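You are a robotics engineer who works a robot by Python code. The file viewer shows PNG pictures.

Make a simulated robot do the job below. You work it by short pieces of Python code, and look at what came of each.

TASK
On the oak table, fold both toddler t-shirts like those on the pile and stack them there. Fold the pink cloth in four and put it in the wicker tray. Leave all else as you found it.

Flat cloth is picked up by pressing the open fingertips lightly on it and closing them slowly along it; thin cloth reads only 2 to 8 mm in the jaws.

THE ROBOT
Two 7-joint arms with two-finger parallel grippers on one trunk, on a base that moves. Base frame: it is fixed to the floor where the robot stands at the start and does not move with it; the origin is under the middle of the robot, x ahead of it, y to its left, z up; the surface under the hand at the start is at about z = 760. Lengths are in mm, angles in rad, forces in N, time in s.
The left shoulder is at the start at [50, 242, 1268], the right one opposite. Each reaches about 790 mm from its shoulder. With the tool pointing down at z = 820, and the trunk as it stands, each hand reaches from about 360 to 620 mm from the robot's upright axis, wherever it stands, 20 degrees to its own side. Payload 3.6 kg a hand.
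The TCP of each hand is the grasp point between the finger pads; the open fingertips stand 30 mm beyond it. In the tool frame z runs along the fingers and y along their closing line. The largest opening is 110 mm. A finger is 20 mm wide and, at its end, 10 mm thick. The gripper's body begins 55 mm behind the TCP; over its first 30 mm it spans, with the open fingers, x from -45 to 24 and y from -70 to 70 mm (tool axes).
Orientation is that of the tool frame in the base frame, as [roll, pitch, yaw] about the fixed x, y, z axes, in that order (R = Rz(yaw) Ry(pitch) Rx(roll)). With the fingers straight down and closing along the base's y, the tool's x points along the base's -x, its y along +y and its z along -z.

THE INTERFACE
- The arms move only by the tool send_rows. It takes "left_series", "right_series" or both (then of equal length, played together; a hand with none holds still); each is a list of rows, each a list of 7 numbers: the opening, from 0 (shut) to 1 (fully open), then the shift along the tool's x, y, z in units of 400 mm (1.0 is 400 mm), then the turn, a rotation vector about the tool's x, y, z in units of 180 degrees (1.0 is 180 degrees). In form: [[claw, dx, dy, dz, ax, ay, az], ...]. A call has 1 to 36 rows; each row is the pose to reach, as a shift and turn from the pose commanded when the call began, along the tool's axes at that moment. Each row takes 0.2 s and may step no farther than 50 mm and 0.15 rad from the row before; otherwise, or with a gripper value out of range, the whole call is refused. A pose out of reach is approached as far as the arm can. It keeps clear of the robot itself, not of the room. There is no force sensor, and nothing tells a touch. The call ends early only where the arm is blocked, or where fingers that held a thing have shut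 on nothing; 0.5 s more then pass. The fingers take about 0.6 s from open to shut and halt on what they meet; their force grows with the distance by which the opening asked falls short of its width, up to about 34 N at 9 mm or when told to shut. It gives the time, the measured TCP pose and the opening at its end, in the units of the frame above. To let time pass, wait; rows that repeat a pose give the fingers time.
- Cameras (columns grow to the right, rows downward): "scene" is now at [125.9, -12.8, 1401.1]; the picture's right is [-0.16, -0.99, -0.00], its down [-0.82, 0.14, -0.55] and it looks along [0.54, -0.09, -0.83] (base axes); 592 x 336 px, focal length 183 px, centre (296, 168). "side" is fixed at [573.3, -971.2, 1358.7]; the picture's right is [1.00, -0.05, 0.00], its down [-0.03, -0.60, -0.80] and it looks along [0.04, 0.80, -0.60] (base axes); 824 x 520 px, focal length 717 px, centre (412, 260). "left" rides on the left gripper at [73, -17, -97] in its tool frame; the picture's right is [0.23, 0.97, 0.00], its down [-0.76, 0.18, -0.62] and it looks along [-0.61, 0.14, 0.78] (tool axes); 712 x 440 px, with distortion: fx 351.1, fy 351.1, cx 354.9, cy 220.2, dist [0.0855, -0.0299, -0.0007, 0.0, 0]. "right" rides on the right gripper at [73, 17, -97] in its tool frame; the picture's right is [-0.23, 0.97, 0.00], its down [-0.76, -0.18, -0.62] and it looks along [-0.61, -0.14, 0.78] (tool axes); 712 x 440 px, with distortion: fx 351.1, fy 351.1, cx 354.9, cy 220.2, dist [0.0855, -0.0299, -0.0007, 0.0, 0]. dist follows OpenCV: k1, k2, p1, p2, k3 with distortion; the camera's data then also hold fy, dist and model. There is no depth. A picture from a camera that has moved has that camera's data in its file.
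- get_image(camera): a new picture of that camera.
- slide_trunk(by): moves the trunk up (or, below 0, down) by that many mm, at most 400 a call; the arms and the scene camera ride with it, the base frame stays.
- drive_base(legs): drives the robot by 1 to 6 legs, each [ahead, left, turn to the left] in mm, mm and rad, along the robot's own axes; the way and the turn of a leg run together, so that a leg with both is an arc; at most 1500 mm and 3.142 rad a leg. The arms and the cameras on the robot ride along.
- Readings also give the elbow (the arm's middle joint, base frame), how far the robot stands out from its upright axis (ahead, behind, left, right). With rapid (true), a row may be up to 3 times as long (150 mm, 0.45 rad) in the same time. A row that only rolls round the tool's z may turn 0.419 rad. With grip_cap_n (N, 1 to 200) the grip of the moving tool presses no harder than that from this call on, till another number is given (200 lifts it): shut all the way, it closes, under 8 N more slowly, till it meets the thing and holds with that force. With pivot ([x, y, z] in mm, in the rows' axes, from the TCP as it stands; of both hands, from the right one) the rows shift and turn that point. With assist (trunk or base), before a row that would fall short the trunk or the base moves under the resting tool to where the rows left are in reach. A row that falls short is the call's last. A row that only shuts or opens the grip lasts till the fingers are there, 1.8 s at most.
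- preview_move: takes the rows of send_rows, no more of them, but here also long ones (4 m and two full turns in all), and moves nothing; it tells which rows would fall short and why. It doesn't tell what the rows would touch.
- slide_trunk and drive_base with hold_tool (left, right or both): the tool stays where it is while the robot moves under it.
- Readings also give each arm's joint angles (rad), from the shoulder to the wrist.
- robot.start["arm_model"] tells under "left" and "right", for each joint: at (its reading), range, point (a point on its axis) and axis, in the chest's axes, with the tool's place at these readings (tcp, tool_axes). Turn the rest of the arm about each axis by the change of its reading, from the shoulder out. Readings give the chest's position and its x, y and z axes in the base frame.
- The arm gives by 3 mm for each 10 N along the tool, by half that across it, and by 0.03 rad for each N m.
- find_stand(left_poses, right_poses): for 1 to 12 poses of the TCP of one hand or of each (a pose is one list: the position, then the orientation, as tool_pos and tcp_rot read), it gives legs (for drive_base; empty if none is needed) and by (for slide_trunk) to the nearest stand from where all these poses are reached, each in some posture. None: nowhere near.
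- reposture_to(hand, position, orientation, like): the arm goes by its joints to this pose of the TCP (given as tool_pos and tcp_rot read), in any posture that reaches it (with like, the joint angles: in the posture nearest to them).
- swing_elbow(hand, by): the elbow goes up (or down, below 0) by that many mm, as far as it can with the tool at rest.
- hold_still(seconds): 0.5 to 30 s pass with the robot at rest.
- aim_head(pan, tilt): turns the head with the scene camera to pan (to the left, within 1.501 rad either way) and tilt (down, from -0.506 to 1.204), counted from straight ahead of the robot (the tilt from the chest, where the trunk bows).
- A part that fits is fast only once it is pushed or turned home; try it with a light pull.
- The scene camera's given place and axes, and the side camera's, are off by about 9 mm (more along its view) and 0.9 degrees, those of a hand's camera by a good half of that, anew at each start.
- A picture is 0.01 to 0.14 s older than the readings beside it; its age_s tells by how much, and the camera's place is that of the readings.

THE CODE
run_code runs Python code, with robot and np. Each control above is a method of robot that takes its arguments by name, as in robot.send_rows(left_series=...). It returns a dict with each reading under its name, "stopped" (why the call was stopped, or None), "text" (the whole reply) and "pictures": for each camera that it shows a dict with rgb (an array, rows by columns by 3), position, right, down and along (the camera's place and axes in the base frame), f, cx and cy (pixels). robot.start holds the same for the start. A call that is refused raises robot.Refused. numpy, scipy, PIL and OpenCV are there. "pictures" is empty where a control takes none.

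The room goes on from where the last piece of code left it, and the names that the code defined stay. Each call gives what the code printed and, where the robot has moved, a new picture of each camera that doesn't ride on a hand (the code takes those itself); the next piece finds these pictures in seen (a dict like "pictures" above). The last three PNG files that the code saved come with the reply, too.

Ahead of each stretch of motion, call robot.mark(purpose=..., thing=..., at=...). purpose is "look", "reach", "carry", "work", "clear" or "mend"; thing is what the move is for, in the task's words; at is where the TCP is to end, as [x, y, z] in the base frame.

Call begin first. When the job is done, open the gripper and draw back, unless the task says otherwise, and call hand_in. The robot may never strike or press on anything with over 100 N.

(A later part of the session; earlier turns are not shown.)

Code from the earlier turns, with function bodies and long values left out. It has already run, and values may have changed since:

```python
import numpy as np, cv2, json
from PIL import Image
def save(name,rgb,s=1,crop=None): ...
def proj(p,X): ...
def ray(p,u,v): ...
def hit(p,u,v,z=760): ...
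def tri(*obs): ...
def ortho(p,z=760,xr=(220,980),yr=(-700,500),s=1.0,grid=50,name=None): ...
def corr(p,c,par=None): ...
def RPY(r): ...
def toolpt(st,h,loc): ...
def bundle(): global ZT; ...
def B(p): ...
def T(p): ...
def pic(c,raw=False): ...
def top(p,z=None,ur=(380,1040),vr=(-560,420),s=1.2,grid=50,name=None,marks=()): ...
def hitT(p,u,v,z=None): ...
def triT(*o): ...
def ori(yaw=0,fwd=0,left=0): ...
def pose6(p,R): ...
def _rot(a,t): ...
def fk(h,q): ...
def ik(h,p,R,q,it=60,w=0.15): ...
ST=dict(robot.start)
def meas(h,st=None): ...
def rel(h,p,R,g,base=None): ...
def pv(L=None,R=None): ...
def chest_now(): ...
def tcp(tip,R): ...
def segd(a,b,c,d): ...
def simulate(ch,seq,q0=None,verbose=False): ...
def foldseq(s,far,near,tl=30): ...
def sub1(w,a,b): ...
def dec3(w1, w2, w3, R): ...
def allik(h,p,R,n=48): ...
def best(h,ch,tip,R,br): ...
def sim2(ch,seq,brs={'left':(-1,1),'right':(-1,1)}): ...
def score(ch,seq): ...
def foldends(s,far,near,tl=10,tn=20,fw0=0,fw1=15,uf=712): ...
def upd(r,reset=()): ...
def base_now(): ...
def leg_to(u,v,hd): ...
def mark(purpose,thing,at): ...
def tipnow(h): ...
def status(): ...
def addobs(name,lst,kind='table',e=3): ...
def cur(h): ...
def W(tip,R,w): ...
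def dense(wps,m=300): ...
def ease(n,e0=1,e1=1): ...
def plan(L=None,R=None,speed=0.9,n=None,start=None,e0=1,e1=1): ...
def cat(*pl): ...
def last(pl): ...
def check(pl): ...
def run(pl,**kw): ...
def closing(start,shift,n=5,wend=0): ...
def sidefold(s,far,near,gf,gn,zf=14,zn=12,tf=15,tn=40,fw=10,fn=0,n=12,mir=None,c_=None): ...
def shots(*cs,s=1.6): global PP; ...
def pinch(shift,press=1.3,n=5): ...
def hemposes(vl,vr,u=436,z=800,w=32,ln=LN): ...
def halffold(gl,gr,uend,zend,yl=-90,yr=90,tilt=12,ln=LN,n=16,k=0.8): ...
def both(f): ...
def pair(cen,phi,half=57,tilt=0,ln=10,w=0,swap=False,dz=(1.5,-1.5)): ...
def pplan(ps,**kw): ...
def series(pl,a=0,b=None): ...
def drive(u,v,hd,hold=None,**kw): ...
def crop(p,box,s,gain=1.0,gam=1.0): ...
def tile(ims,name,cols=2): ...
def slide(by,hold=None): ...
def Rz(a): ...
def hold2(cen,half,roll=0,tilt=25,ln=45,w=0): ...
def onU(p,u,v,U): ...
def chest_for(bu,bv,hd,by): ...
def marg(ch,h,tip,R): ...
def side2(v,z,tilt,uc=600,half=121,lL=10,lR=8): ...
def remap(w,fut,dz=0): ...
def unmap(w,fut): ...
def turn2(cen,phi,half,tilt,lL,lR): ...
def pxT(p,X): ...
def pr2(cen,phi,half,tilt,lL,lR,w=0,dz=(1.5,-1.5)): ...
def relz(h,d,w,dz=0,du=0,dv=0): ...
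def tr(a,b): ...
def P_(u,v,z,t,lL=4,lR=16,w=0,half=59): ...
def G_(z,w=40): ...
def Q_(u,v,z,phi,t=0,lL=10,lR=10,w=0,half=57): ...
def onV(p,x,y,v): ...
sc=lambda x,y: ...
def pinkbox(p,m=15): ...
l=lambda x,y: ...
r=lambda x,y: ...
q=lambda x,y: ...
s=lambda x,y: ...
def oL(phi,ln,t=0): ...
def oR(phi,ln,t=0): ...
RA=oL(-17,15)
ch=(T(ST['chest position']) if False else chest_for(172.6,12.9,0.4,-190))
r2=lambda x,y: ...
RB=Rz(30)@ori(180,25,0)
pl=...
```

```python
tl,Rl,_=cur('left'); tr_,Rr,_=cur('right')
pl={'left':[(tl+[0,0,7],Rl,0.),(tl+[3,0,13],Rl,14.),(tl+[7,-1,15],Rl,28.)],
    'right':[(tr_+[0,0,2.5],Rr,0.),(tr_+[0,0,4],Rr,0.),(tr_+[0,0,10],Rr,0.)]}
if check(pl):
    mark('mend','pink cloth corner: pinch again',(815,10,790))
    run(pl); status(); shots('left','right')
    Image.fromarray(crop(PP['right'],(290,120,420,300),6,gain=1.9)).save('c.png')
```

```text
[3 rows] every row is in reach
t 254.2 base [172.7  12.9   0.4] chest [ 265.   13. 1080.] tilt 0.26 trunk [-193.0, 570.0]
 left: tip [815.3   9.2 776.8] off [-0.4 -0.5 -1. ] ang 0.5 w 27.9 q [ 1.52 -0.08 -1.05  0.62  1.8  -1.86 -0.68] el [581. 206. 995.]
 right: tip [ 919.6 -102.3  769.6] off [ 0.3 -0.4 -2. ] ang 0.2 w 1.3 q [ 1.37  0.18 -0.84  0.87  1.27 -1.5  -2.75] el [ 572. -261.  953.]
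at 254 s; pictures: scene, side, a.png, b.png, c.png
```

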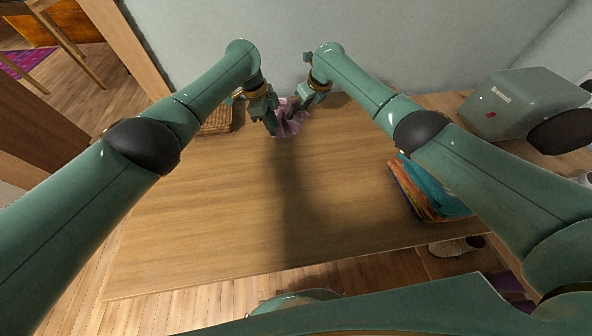

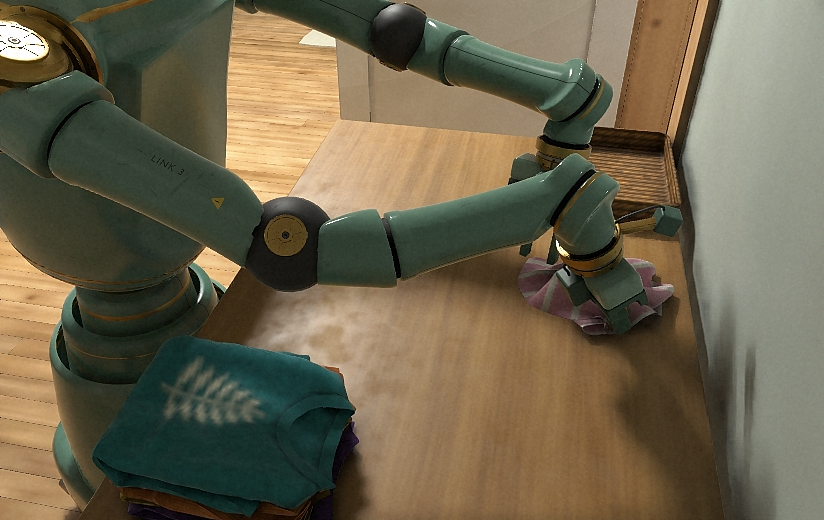

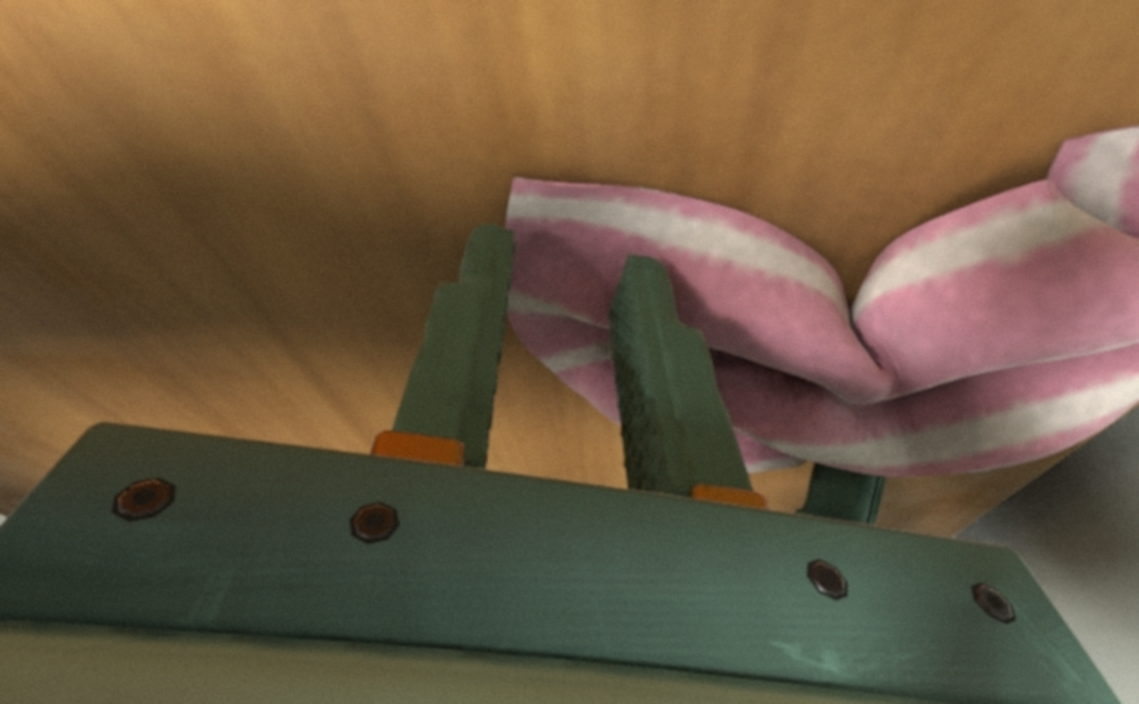

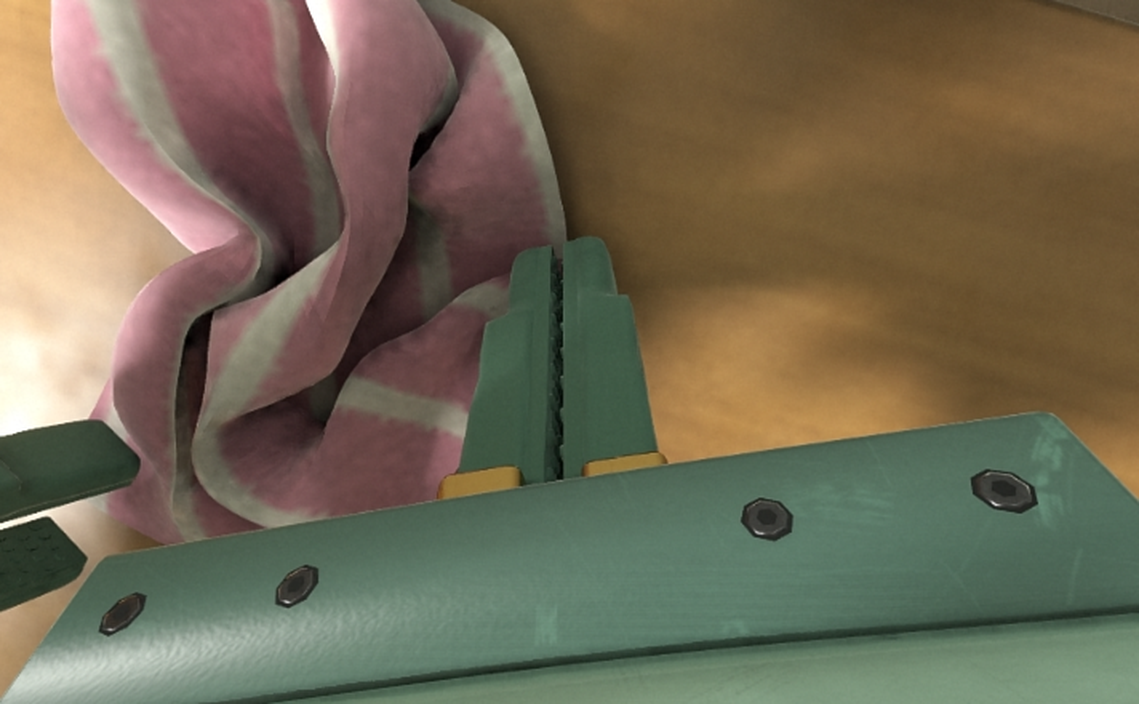

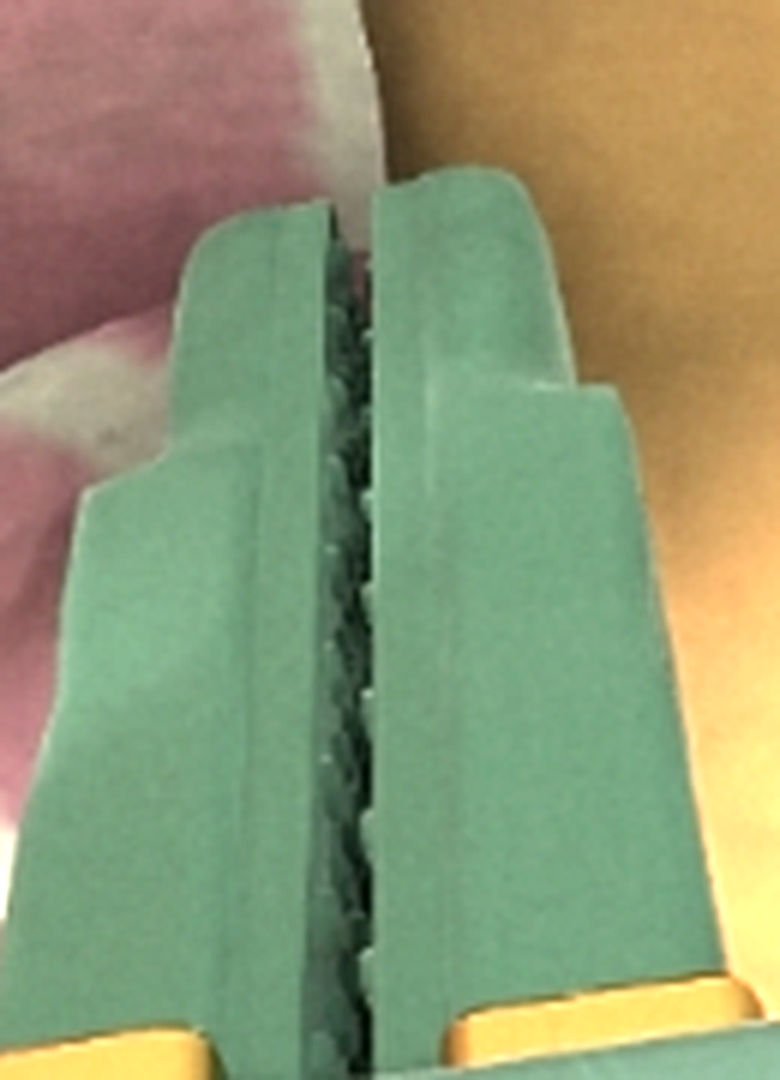

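```python
L_=PP['left']
A_=hitT(L_,513/1.6,177/1.6,761); e1=hitT(L_,506/1.6,225/1.6,764); e2=hitT(L_,508/1.6,310/1.6,769); s1=hitT(L_,640/1.6,186/1.6,763)
print(A_.round(1),e1.round(1),e2.round(1),s1.round(1))
e=(e2-A_)[:2]; e/=np.linalg.norm(e); m=np.array([-e[1],e[0]]); print(e,m)
c2=A_[:2]+15*e+19*m; print(c2)
pl=plan(L=[W((*c2,771),RA,27),W((*c2,761),RA,27)],n=3)
if check(pl):
    run(pl); status(); shots('left'); pre=PP['left']['rgb']
    pinch({'left':(0,0,0)},press=1.6,n=6); status(); shots('left'); save('b.png',pre,1.6)
```

```text
[801.8  28.2 761. ] [798.1  15.4 764. ] [794.3 -13.6 769. ] [833.8  25.9 763. ]
[-0.17566597 -0.98444983] [ 0.98444983 -0.17566597]
[817.86498071  10.08478913]
[3 rows] every row is in reach
t 255.7 base [172.7  12.9   0.4] chest [ 264.   13. 1080.] tilt 0.259 trunk [-193.0, 570.0]
 left: tip [818.    8.8 764.2] off [ 0.2 -1.1  3.1] ang 0.3 w 27.6 q [ 1.52 -0.1  -1.05  0.56  1.77 -1.81 -0.74] el [579. 199. 993.]
 right: tip [ 918.7 -102.5  769.9] off [-0.6 -0.5 -1.7] ang 0.2 w 1.3 q [ 1.37  0.18 -0.84  0.87  1.27 -1.5  -2.75] el [ 572. -261.  953.]
{'left': 1.9}
t 257.9 base [172.7  12.9   0.4] chest [ 265.   13. 1080.] tilt 0.259 trunk [-193.0, 570.0]
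 left: tip [818.1   8.8 764.2] off [ 0.4 -1.2  1.6] ang 0.4 w 1.9 q [ 1.52 -0.12 -1.04  0.53  1.77 -1.82 -0.75] el [579. 196. 995.]
 right: tip [ 918.9 -102.3  770.6] off [-0.5 -0.3 -1. ] ang 0.2 w 1.3 q [ 1.37  0.18 -0.84  0.87  1.27 -1.5  -2.75] el [ 572. -261.  953.]
at 258 s; pictures: scene, side, a.png, b.png
```

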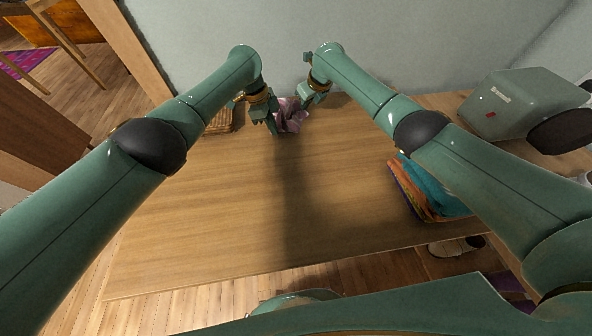

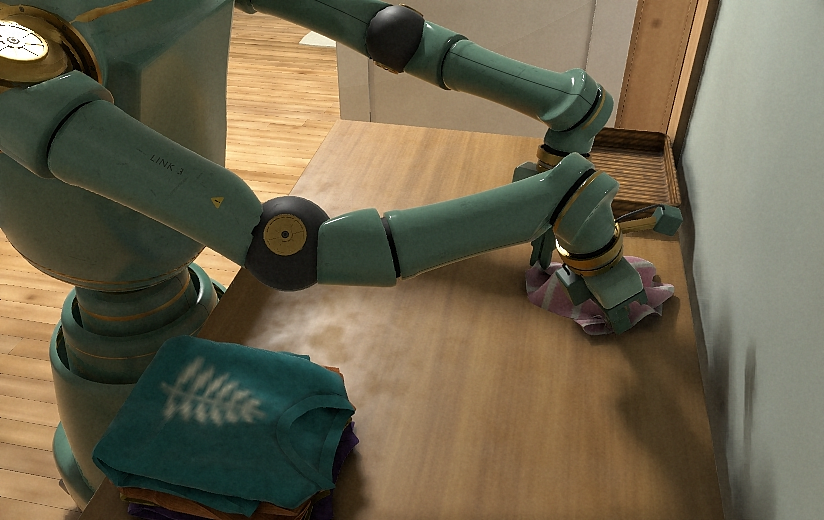

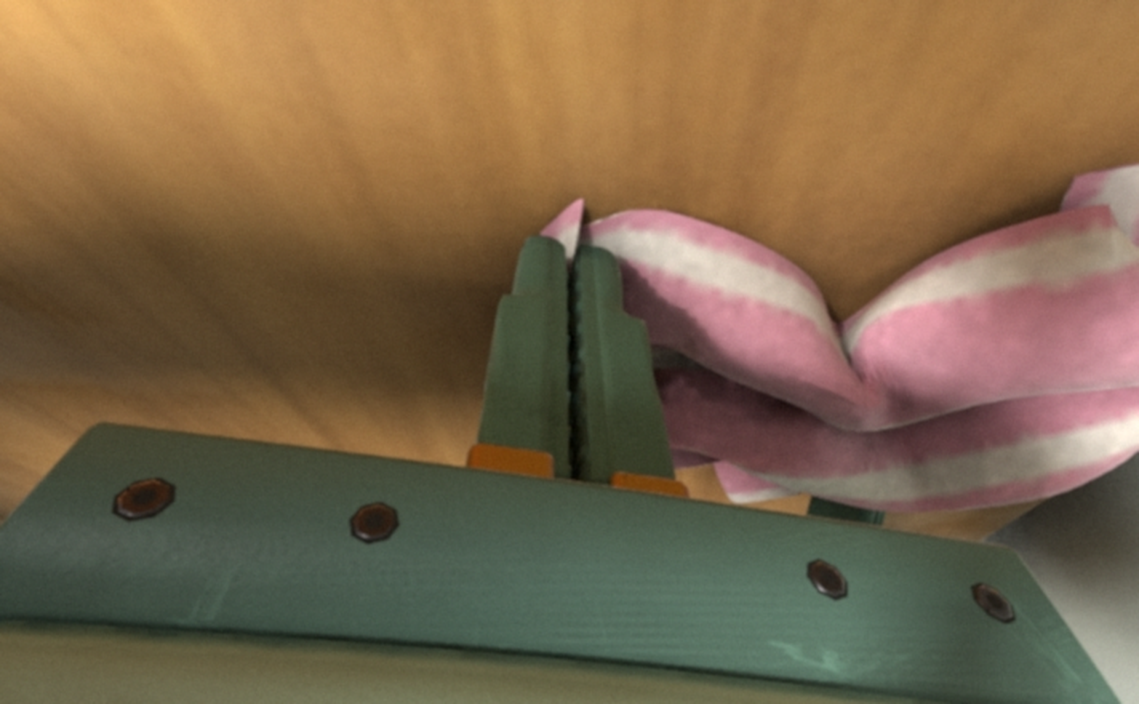

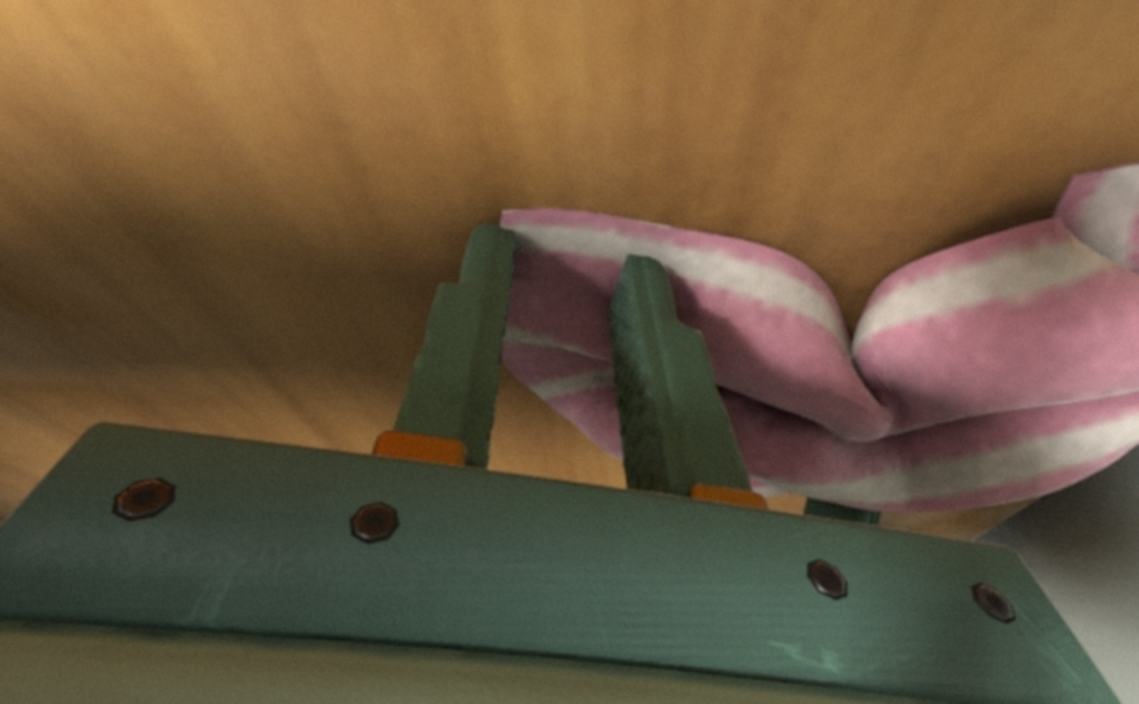

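```python
Lw=[W((815,12,810),oL(-15,15),0),W((800,30,890),oL(-10,17),0),W((775,52,980),oL(-4,19),0),W((760,64,1050),oL(0,20),0)]
Rw=[W((912,-106,815),Rz(20)@ori(180,25,0),0),W((875,-122,895),Rz(-18)@ori(180,25,0),0),W((810,-138,982),Rz(-58)@ori(180,27,0),0),W((760,-146,1048),oR(0,28),0)]
print(np.round(Rz(-90)@ori(180,28,0)-oR(0,28),3))
pl=plan(L=Lw,R=Rw,speed=0.85)
print([round(float(np.linalg.norm(a[0]-b[0]))) for a,b in zip(pl['left'],pl['right'])])
if check(pl):
    mark('work','pink cloth: lift and spread',(760,64,1078))
    run(pl); status(); shots('left','right','scene')
```

```text
[[ 0.     0.     0.   ]
 [ 0.    -0.    -0.939]
 [ 0.939 -0.     0.   ]]
[152, 154, 155, 156, 157, 159, 163, 167, 171, 175, 180, 185, 188, 192, 195, 198, 201, 203, 206, 208, 209, 210]
[22 rows] every row is in reach
t 262.8 base [172.7  12.9   0.4] chest [ 265.   13. 1080.] tilt 0.26 trunk [-193.0, 570.0]
 left: tip [ 760.9   63.7 1048.8] off [ 1.2 -0.4 -1.2] ang 0.5 w 2.1 q [ 1.94  0.29 -1.1   1.22  2.51 -2.25  0.23] el [ 584.  322. 1120.]
 right: tip [ 761.  -145.7 1046.7] off [ 0.9  0.4 -1.3] ang 0.3 w 1.3 q [ 1.94  0.66 -1.19  1.36  2.63 -2.08 -0.04] el [ 546. -398. 1115.]
at 263 s; pictures: scene, side, a.png, b.png, c.png
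```

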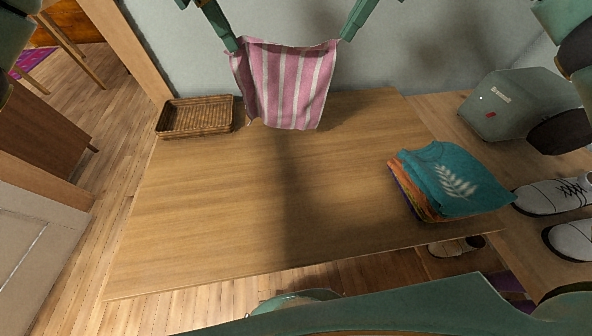

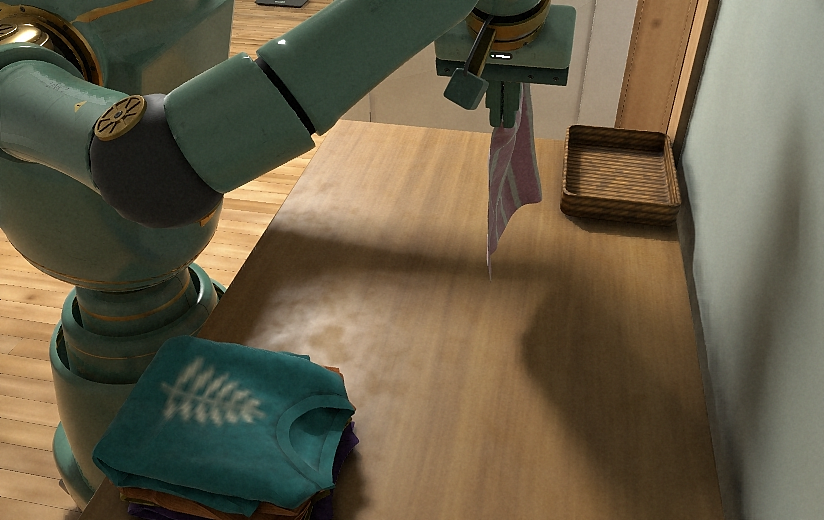

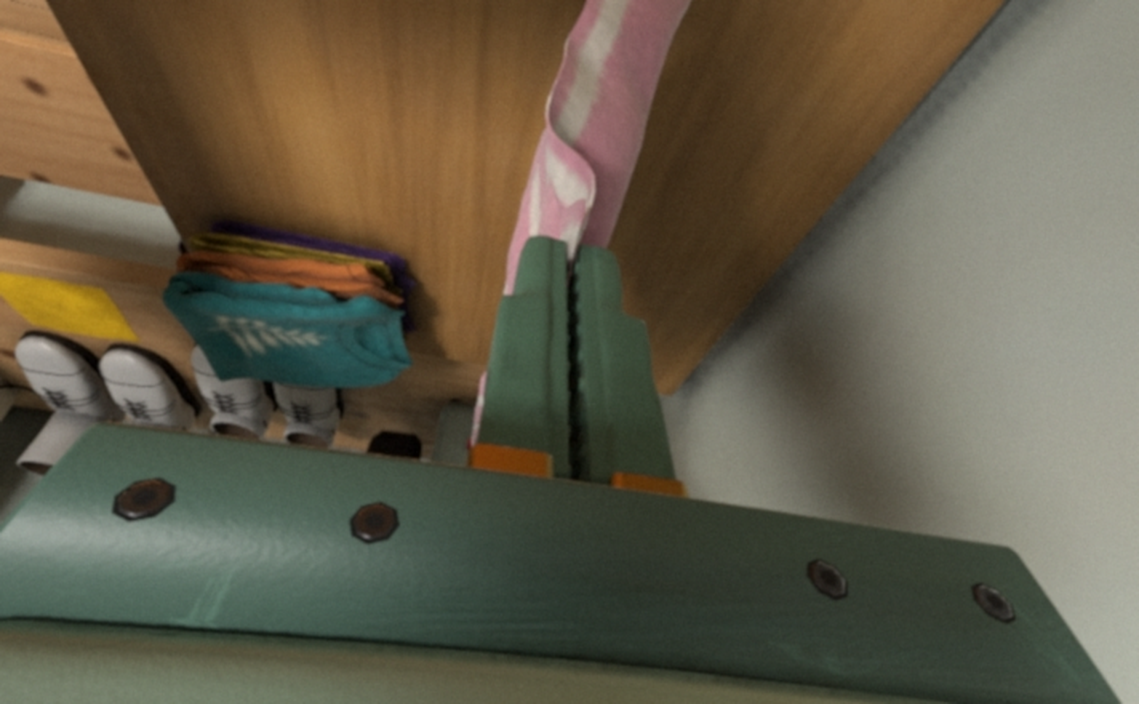

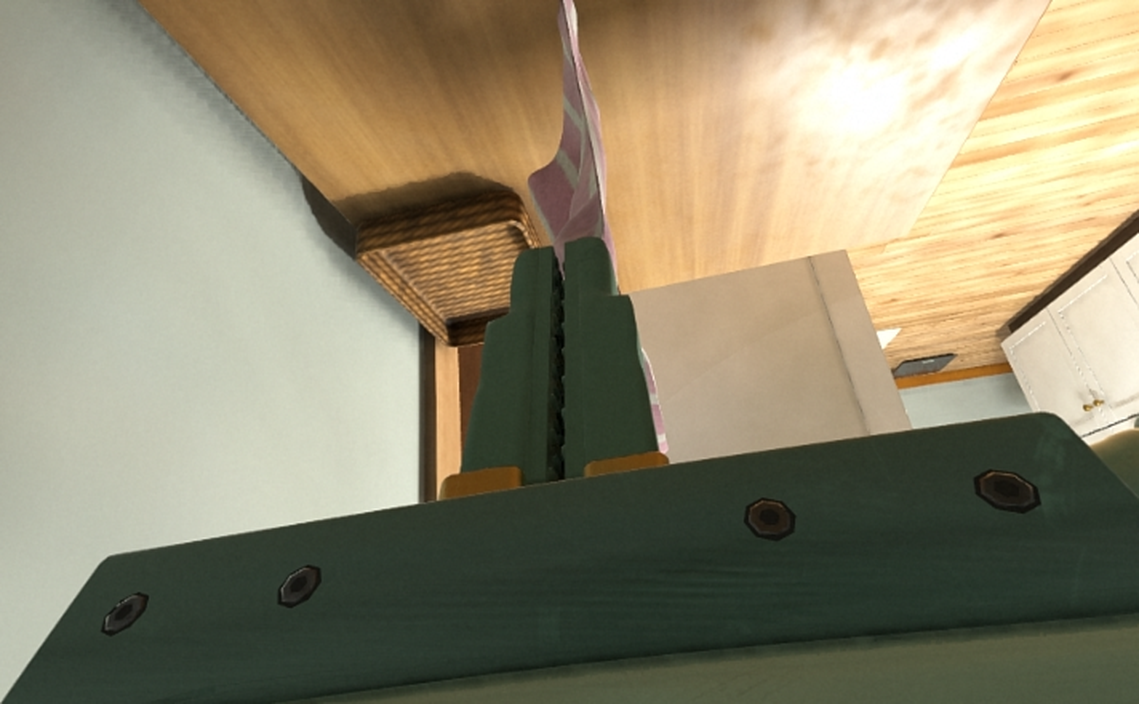

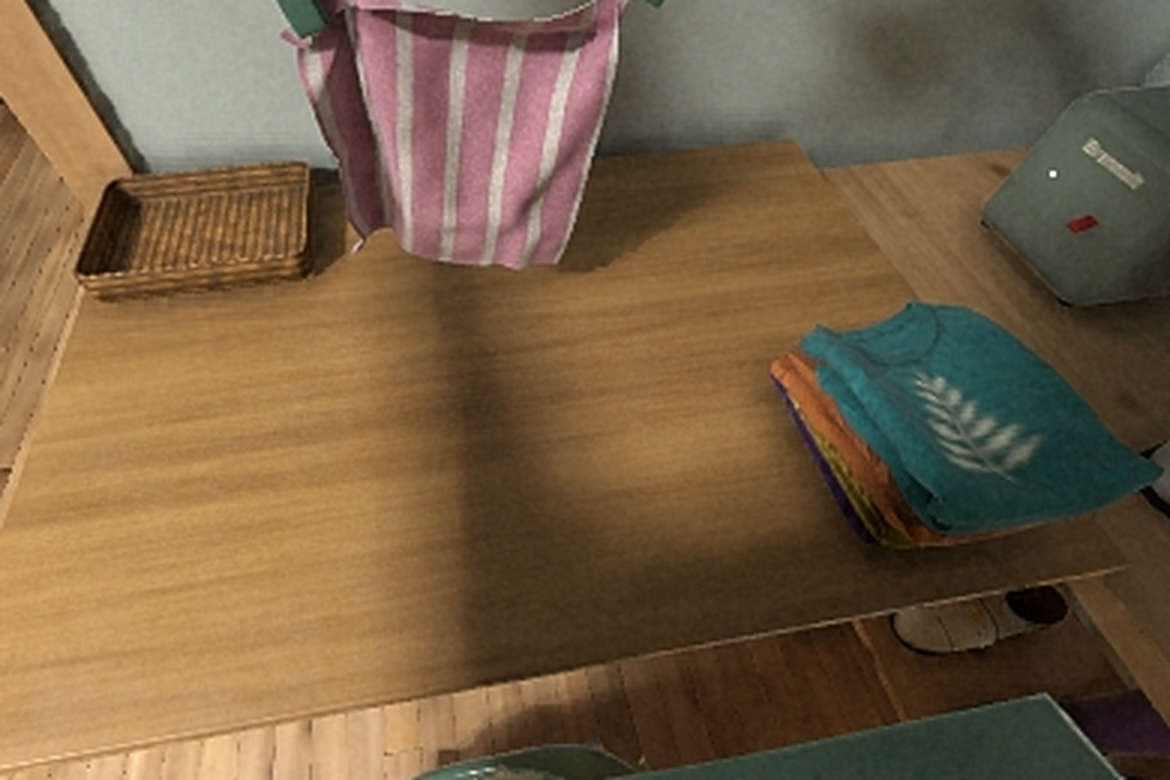

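```python
S_,C_=PP['side'],PP['scene']
Image.fromarray(crop(C_,(200,15,370,145),7,gain=1.2)).save('a.png')
Image.fromarray(crop(S_,(460,70,570,290),4.5,gain=1.5)).save('b.png')
print('low right',triT((S_,490,279),(C_,*sc(558,263))))
print('low left',[onU(C_,*sc(353,252),u) for u in (750,770,790)])
print('bulge',triT((S_,541,203),(C_,*sc(385,228))))
```

```text
low right (array([ 758.9, -115.7,  823.5]), array([0.3, 0.3]))
low left [array([750.,  72., 875.]), array([770.,  76., 857.]), array([790.,  80., 839.])]
bulge (array([810.5,  45.5, 841.2]), array([4.1, 4.1]))
at 263 s; pictures: a.png, b.png
```

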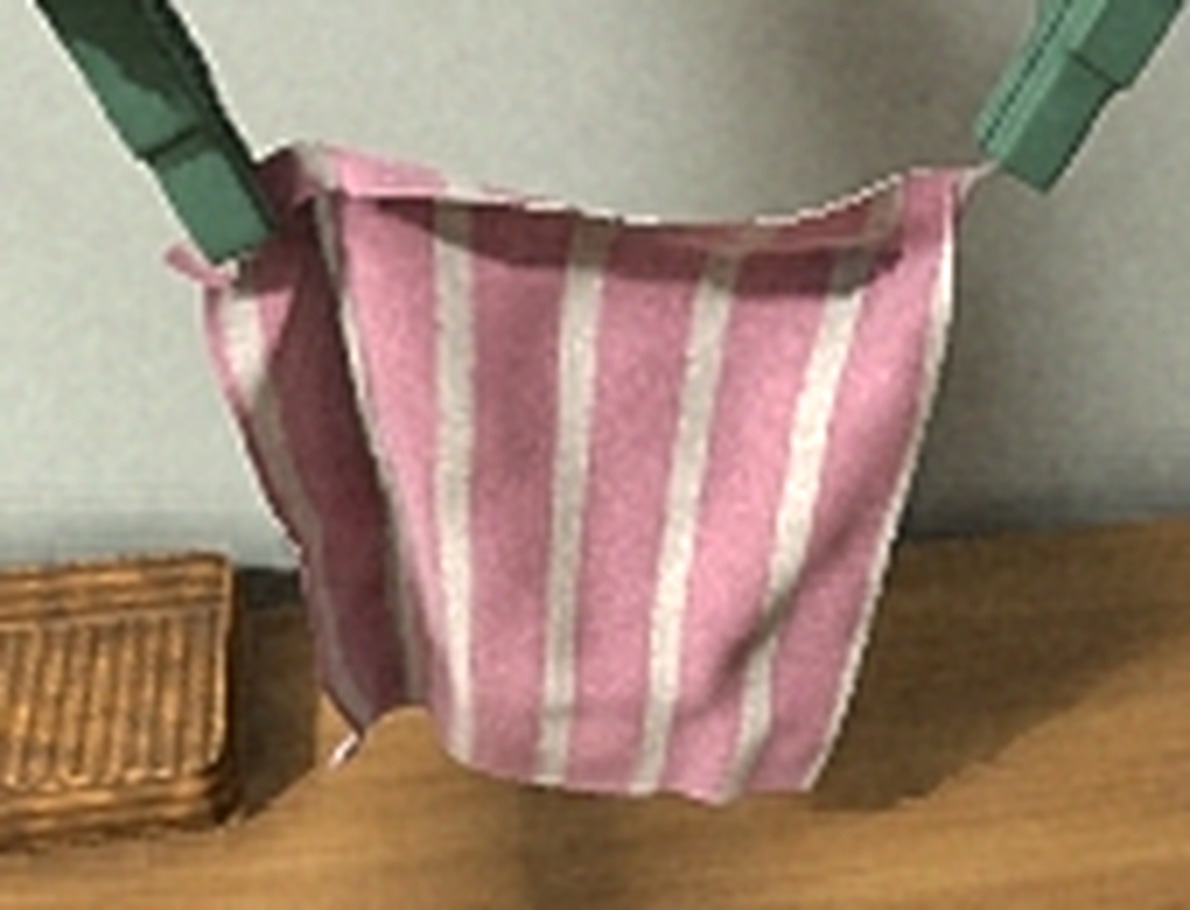

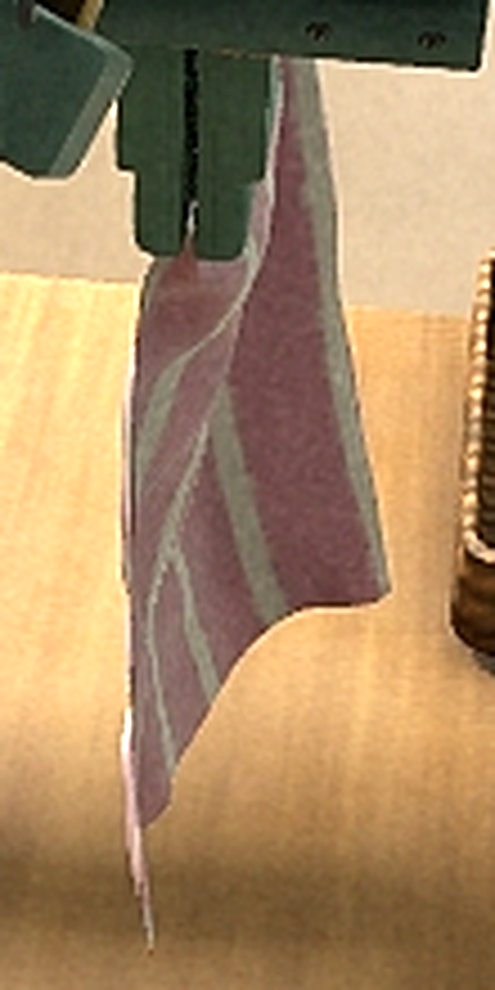

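```python
def H_(u,z,t,a,vL=116,vR=-110,d=16,w=0,lL=20,lR=28):
    # a: slope of the cloth at the hands (90 = hanging); the left hand holds d mm farther along the cloth
    o=d*np.array([np.cos(np.radians(a)),0,-np.sin(np.radians(a))])
    return {'left':W(np.array([u,vL,z+2.])+o,oL(0,lL,t),w),'right':W((u,vR,z),oR(0,lR,t),w)}
lay=pplan([H_(790,1038,2,90,vL=100,vR=-122),H_(803,1012,4,90),H_(772,985,6,88),H_(700,947,10,80),H_(620,897,14,70),H_(548,846,16,58)],speed=0.6)
if check(lay):
    mark('work','pink cloth: lay it flat',(556,116,863))
    run(lay); status(); shots('left','right','topscene')
```

```text
[15 rows] left hand would fall short: row 14, 15 (row 14: joint 4 at its end (1 is at the shoulder); short by 6.0 mm and 0.0 rad; the last pose is in reach with the trunk moved by 50.0 mm; with assist the robot looks for a place from which the rows are in reach)
right hand would fall short: row 13, 14, 15 (row 13: joint 4 at its end (1 is at the shoulder); short by 9.0 mm and 0.0 rad; the last pose is in reach with the trunk moved by 50.0 mm; with assist the robot looks for a place from which the rows are in reach)
at 264 s; pictures: scene, side
```

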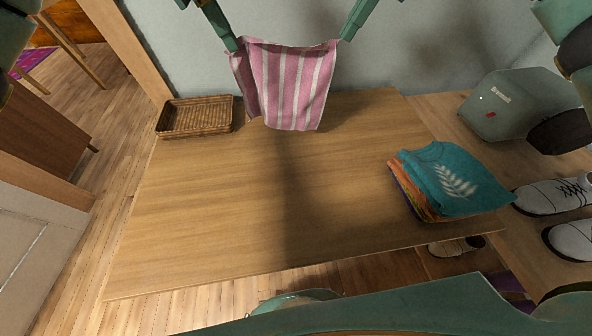

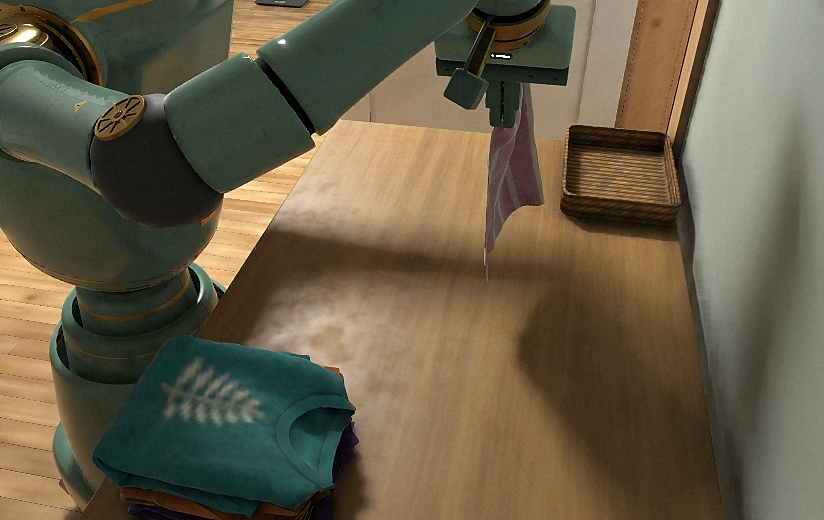

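```python
lay=pplan([H_(790,1038,2,90,vL=100,vR=-122),H_(803,1012,3,90),H_(772,985,3,88),H_(700,947,2,80),H_(620,897,0,70),H_(550,846,-3,58)],speed=0.6)
if check(lay):
    mark('work','pink cloth: lay it flat',(558,116,863))
    run(lay); status(); shots('left','right','topscene')
```

```text
[14 rows] every row is in reach
t 267.7 base [172.7  12.9   0.4] chest [ 265.   13. 1080.] tilt 0.26 trunk [-193.0, 570.0]
 left: tip [558.1 115.2 833.4] off [-0.2 -0.7 -1.1] ang 0.5 w 2.1 q [ 1.28  0.78 -1.09  2.31  2.04 -1.86  0.42] el [491. 459. 961.]
 right: tip [ 549.5 -109.6  845.2] off [-0.5  0.3 -0.8] ang 0.3 w 1.3 q [ 1.37  1.03 -1.2   2.38  2.01 -1.49  0.14] el [ 456. -481. 1003.]
at 268 s; pictures: scene, side, a.png, b.png, c.png
```

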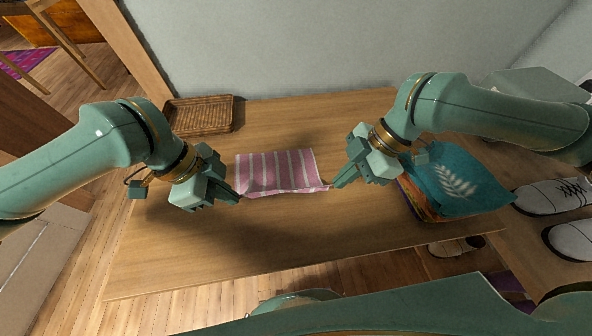

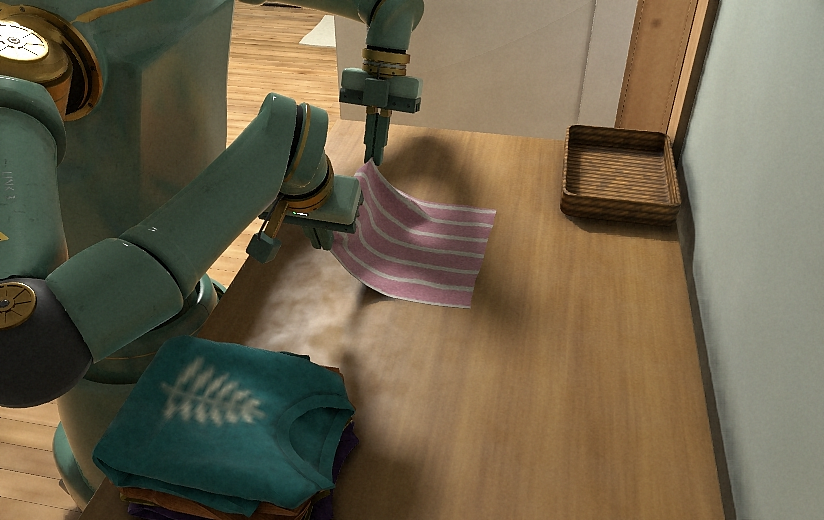

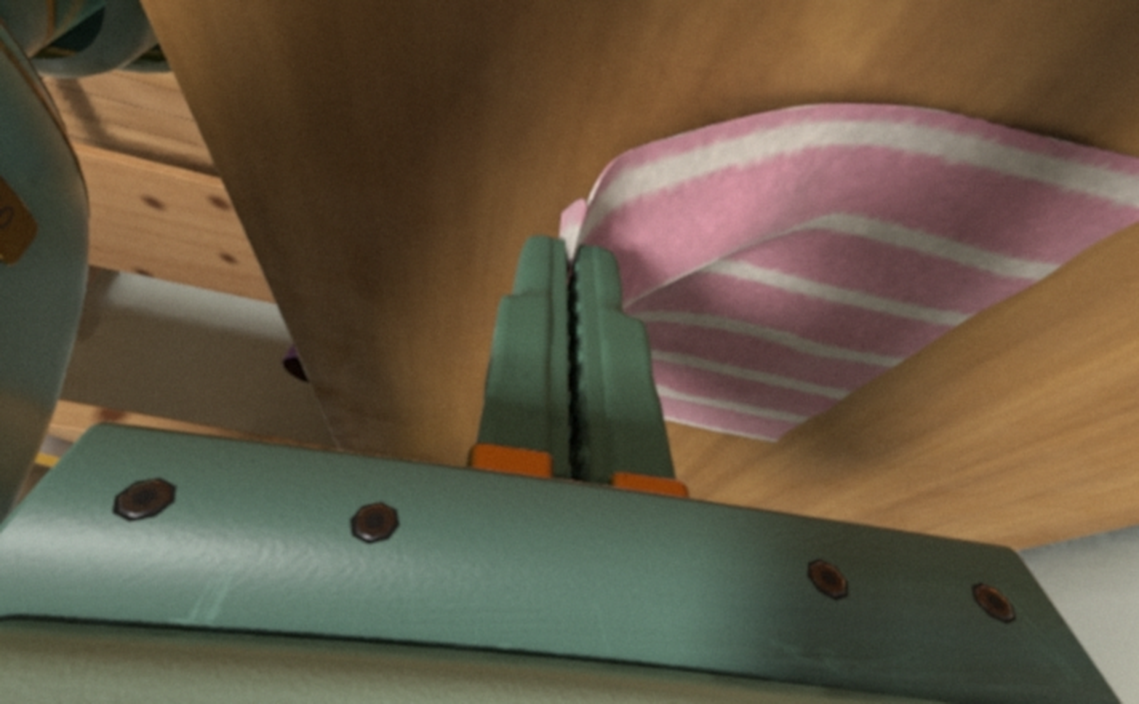

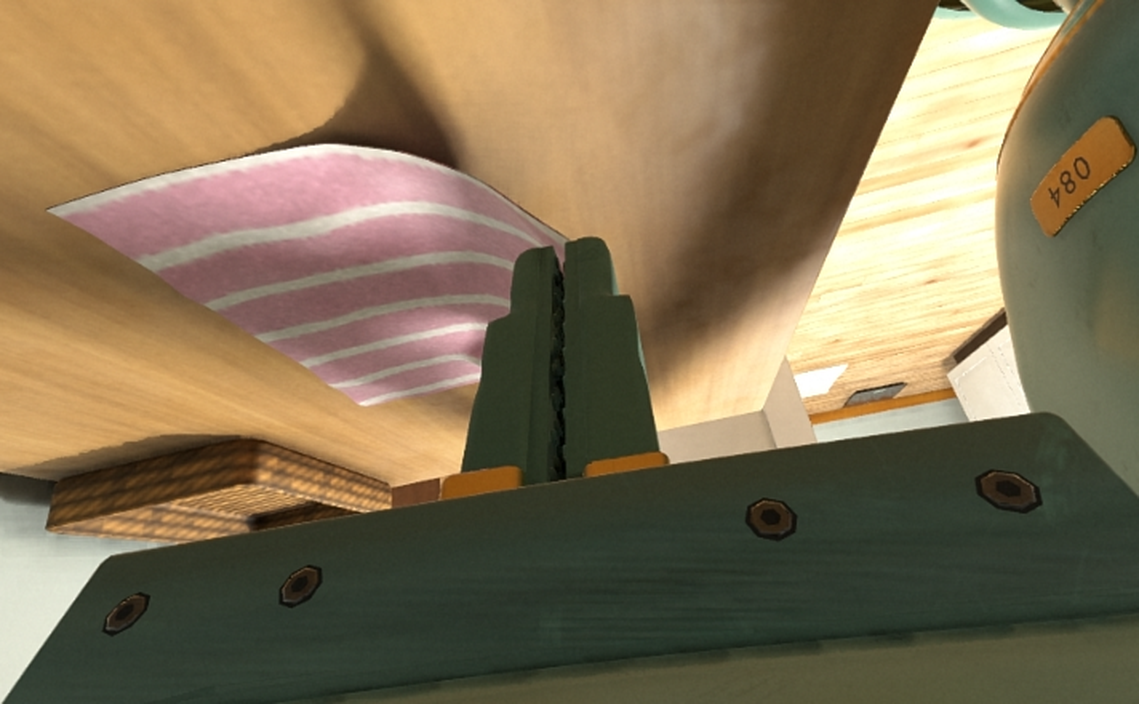

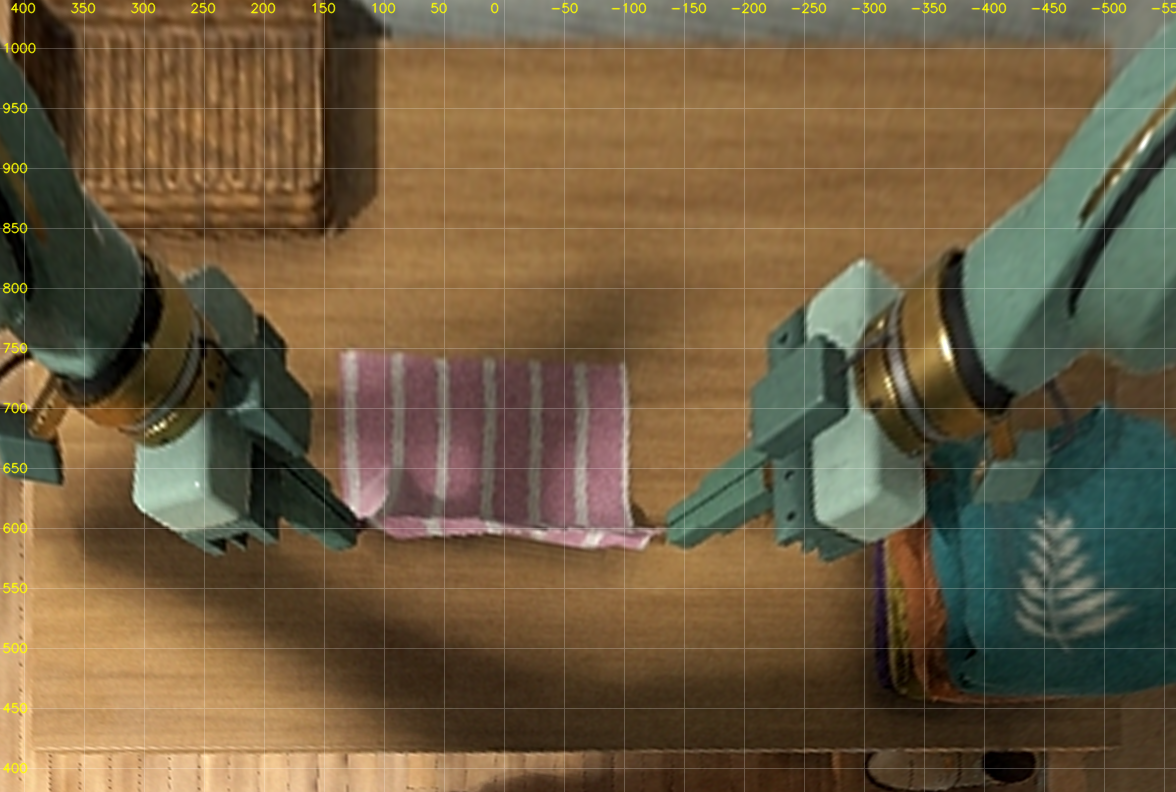

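```python
L_,R_,S_,C_=PP['left'],PP['right'],PP['side'],PP['scene']
print('far right',hitT(R_,46/1.6,210/1.6,758.5),hitT(S_,470.5,307.5,758.5),hitT(L_,778/1.6,441/1.6,758.5))
print('far left',hitT(R_,363/1.6,405/1.6,758.5),hitT(S_,496,210,758.5))
print('L edge',[hitT(L_,x/1.6,y/1.6,759).round(0) for x,y in((1139,152),(1000,120),(1139,220),(970,318))])
print('R edge',[hitT(R_,x/1.6,y/1.6,759).round(0) for x,y in((150,180),(280,150),(200,302))])
Image.fromarray(crop(C_,(215,135,355,215),9,gain=1.3)).save('a.png')
Image.fromarray(crop(S_,(300,140,520,320),5,gain=1.4)).save('b.png')
```

```text
far right [737.37748122 -93.41968618 758.5       ] [736.0621659  -96.52923178 758.5       ] [736.12720134 -92.05285443 758.5       ]
far left [748.16795682 146.69468317 758.5       ] [742.45204392 137.65054895 758.5       ]
L edge [array([722., 143., 759.]), array([677., 142., 759.]), array([747., 122., 759.]), array([741.,  59., 759.])]
R edge [array([695., -95., 759.]), array([646., -94., 759.]), array([739., -22., 759.])]
at 268 s; pictures: a.png, b.png
```

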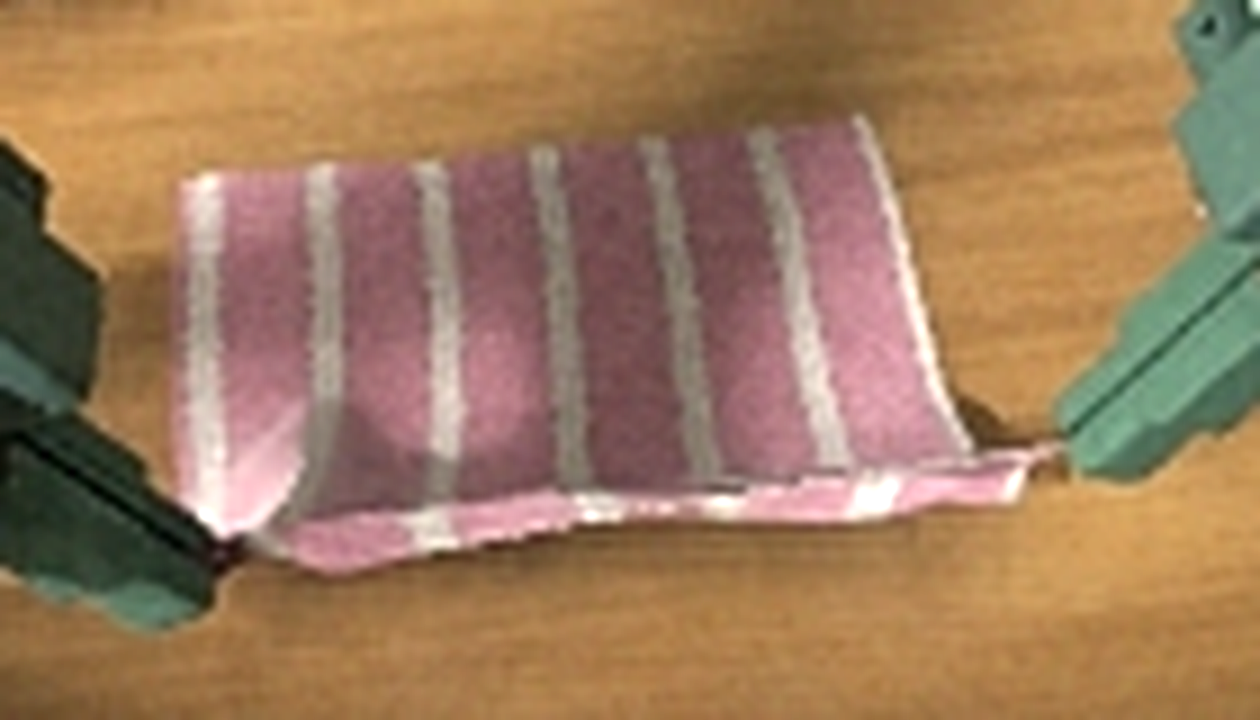

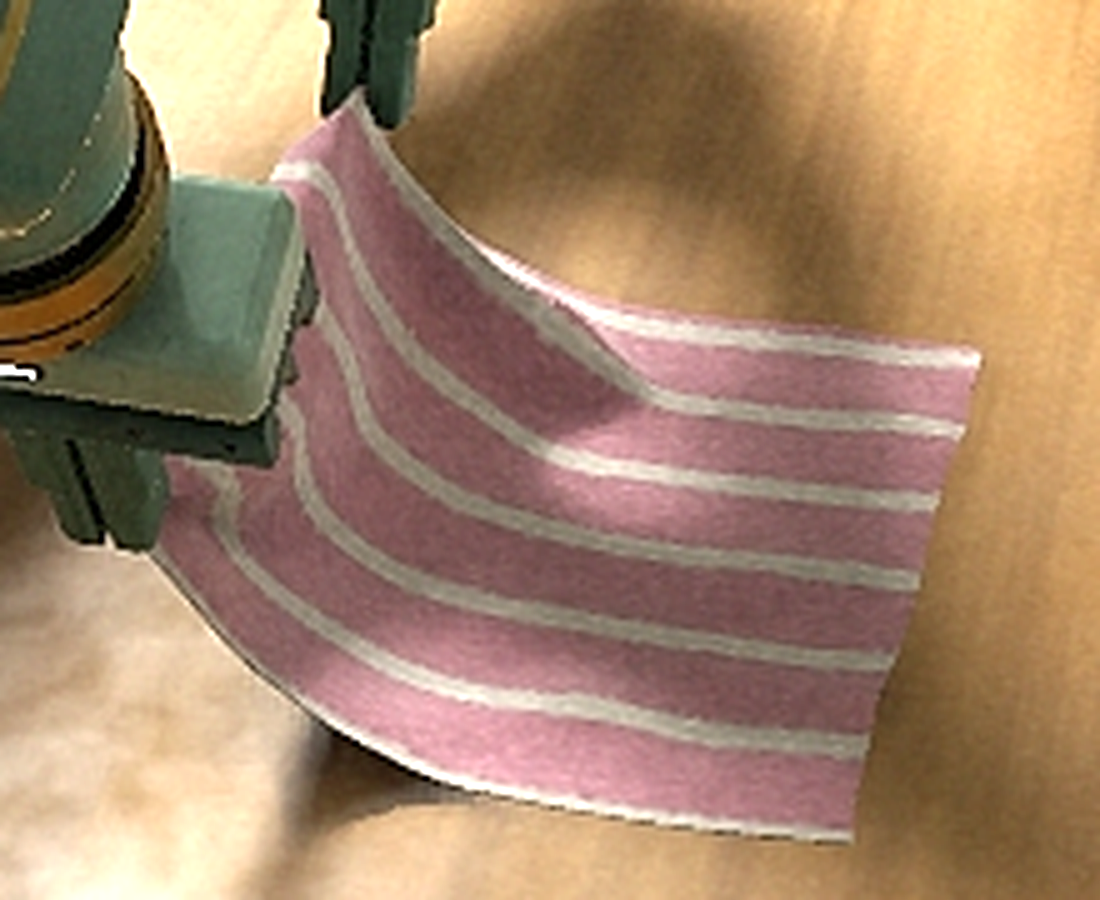

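```python
def F_(uL,zL,uR,zR,t,vL,vR,w=0,lL=18,lR=24): return {'left':W((uL,vL,zL),oL(0,lL,t),w),'right':W((uR,vR,zR),oR(0,lR,t),w)}
fo=pplan([F_(606,840,600,852,-8,119,-107,lL=20,lR=27),F_(660,835,660,845,-14,122,-104),F_(700,810,706,816,-20,124,-101),F_(721,778,729,777,-24,125,-100)],speed=0.55)
rel_=pplan([F_(727,779,735,778,-24,125,-100,w=18),F_(748,781,752,783,-22,125,-101,w=22),F_(760,800,760,803,-15,122,-101,w=24)],start=last(fo))
if check(cat(fo,rel_)):
    mark('work','pink cloth: first fold',(732,134,803))
    run(fo); status(); shots('left','right')
    Image.fromarray(crop(PP['side'],(350,150,570,330),5,gain=1.4)).save('c.png')
```

```text
[12 rows] every row is in reach
t 270.3 base [172.7  12.9   0.4] chest [ 265.   13. 1080.] tilt 0.26 trunk [-193.0, 570.0]
 left: tip [720.3 124.2 777.3] off [-0.7 -0.7 -0.8] ang 0.4 w 2.1 q [ 1.42  0.36 -1.16  1.11  2.4  -2.18 -0.09] el [562. 343. 966.]
 right: tip [728.5 -99.9 775.9] off [-0.3  0.2 -1.2] ang 0.4 w 1.3 q [ 1.49  0.43 -1.32  1.08  2.49 -1.98 -0.3 ] el [ 567. -332.  984.]
at 270 s; pictures: scene, side, a.png, b.png, c.png
```

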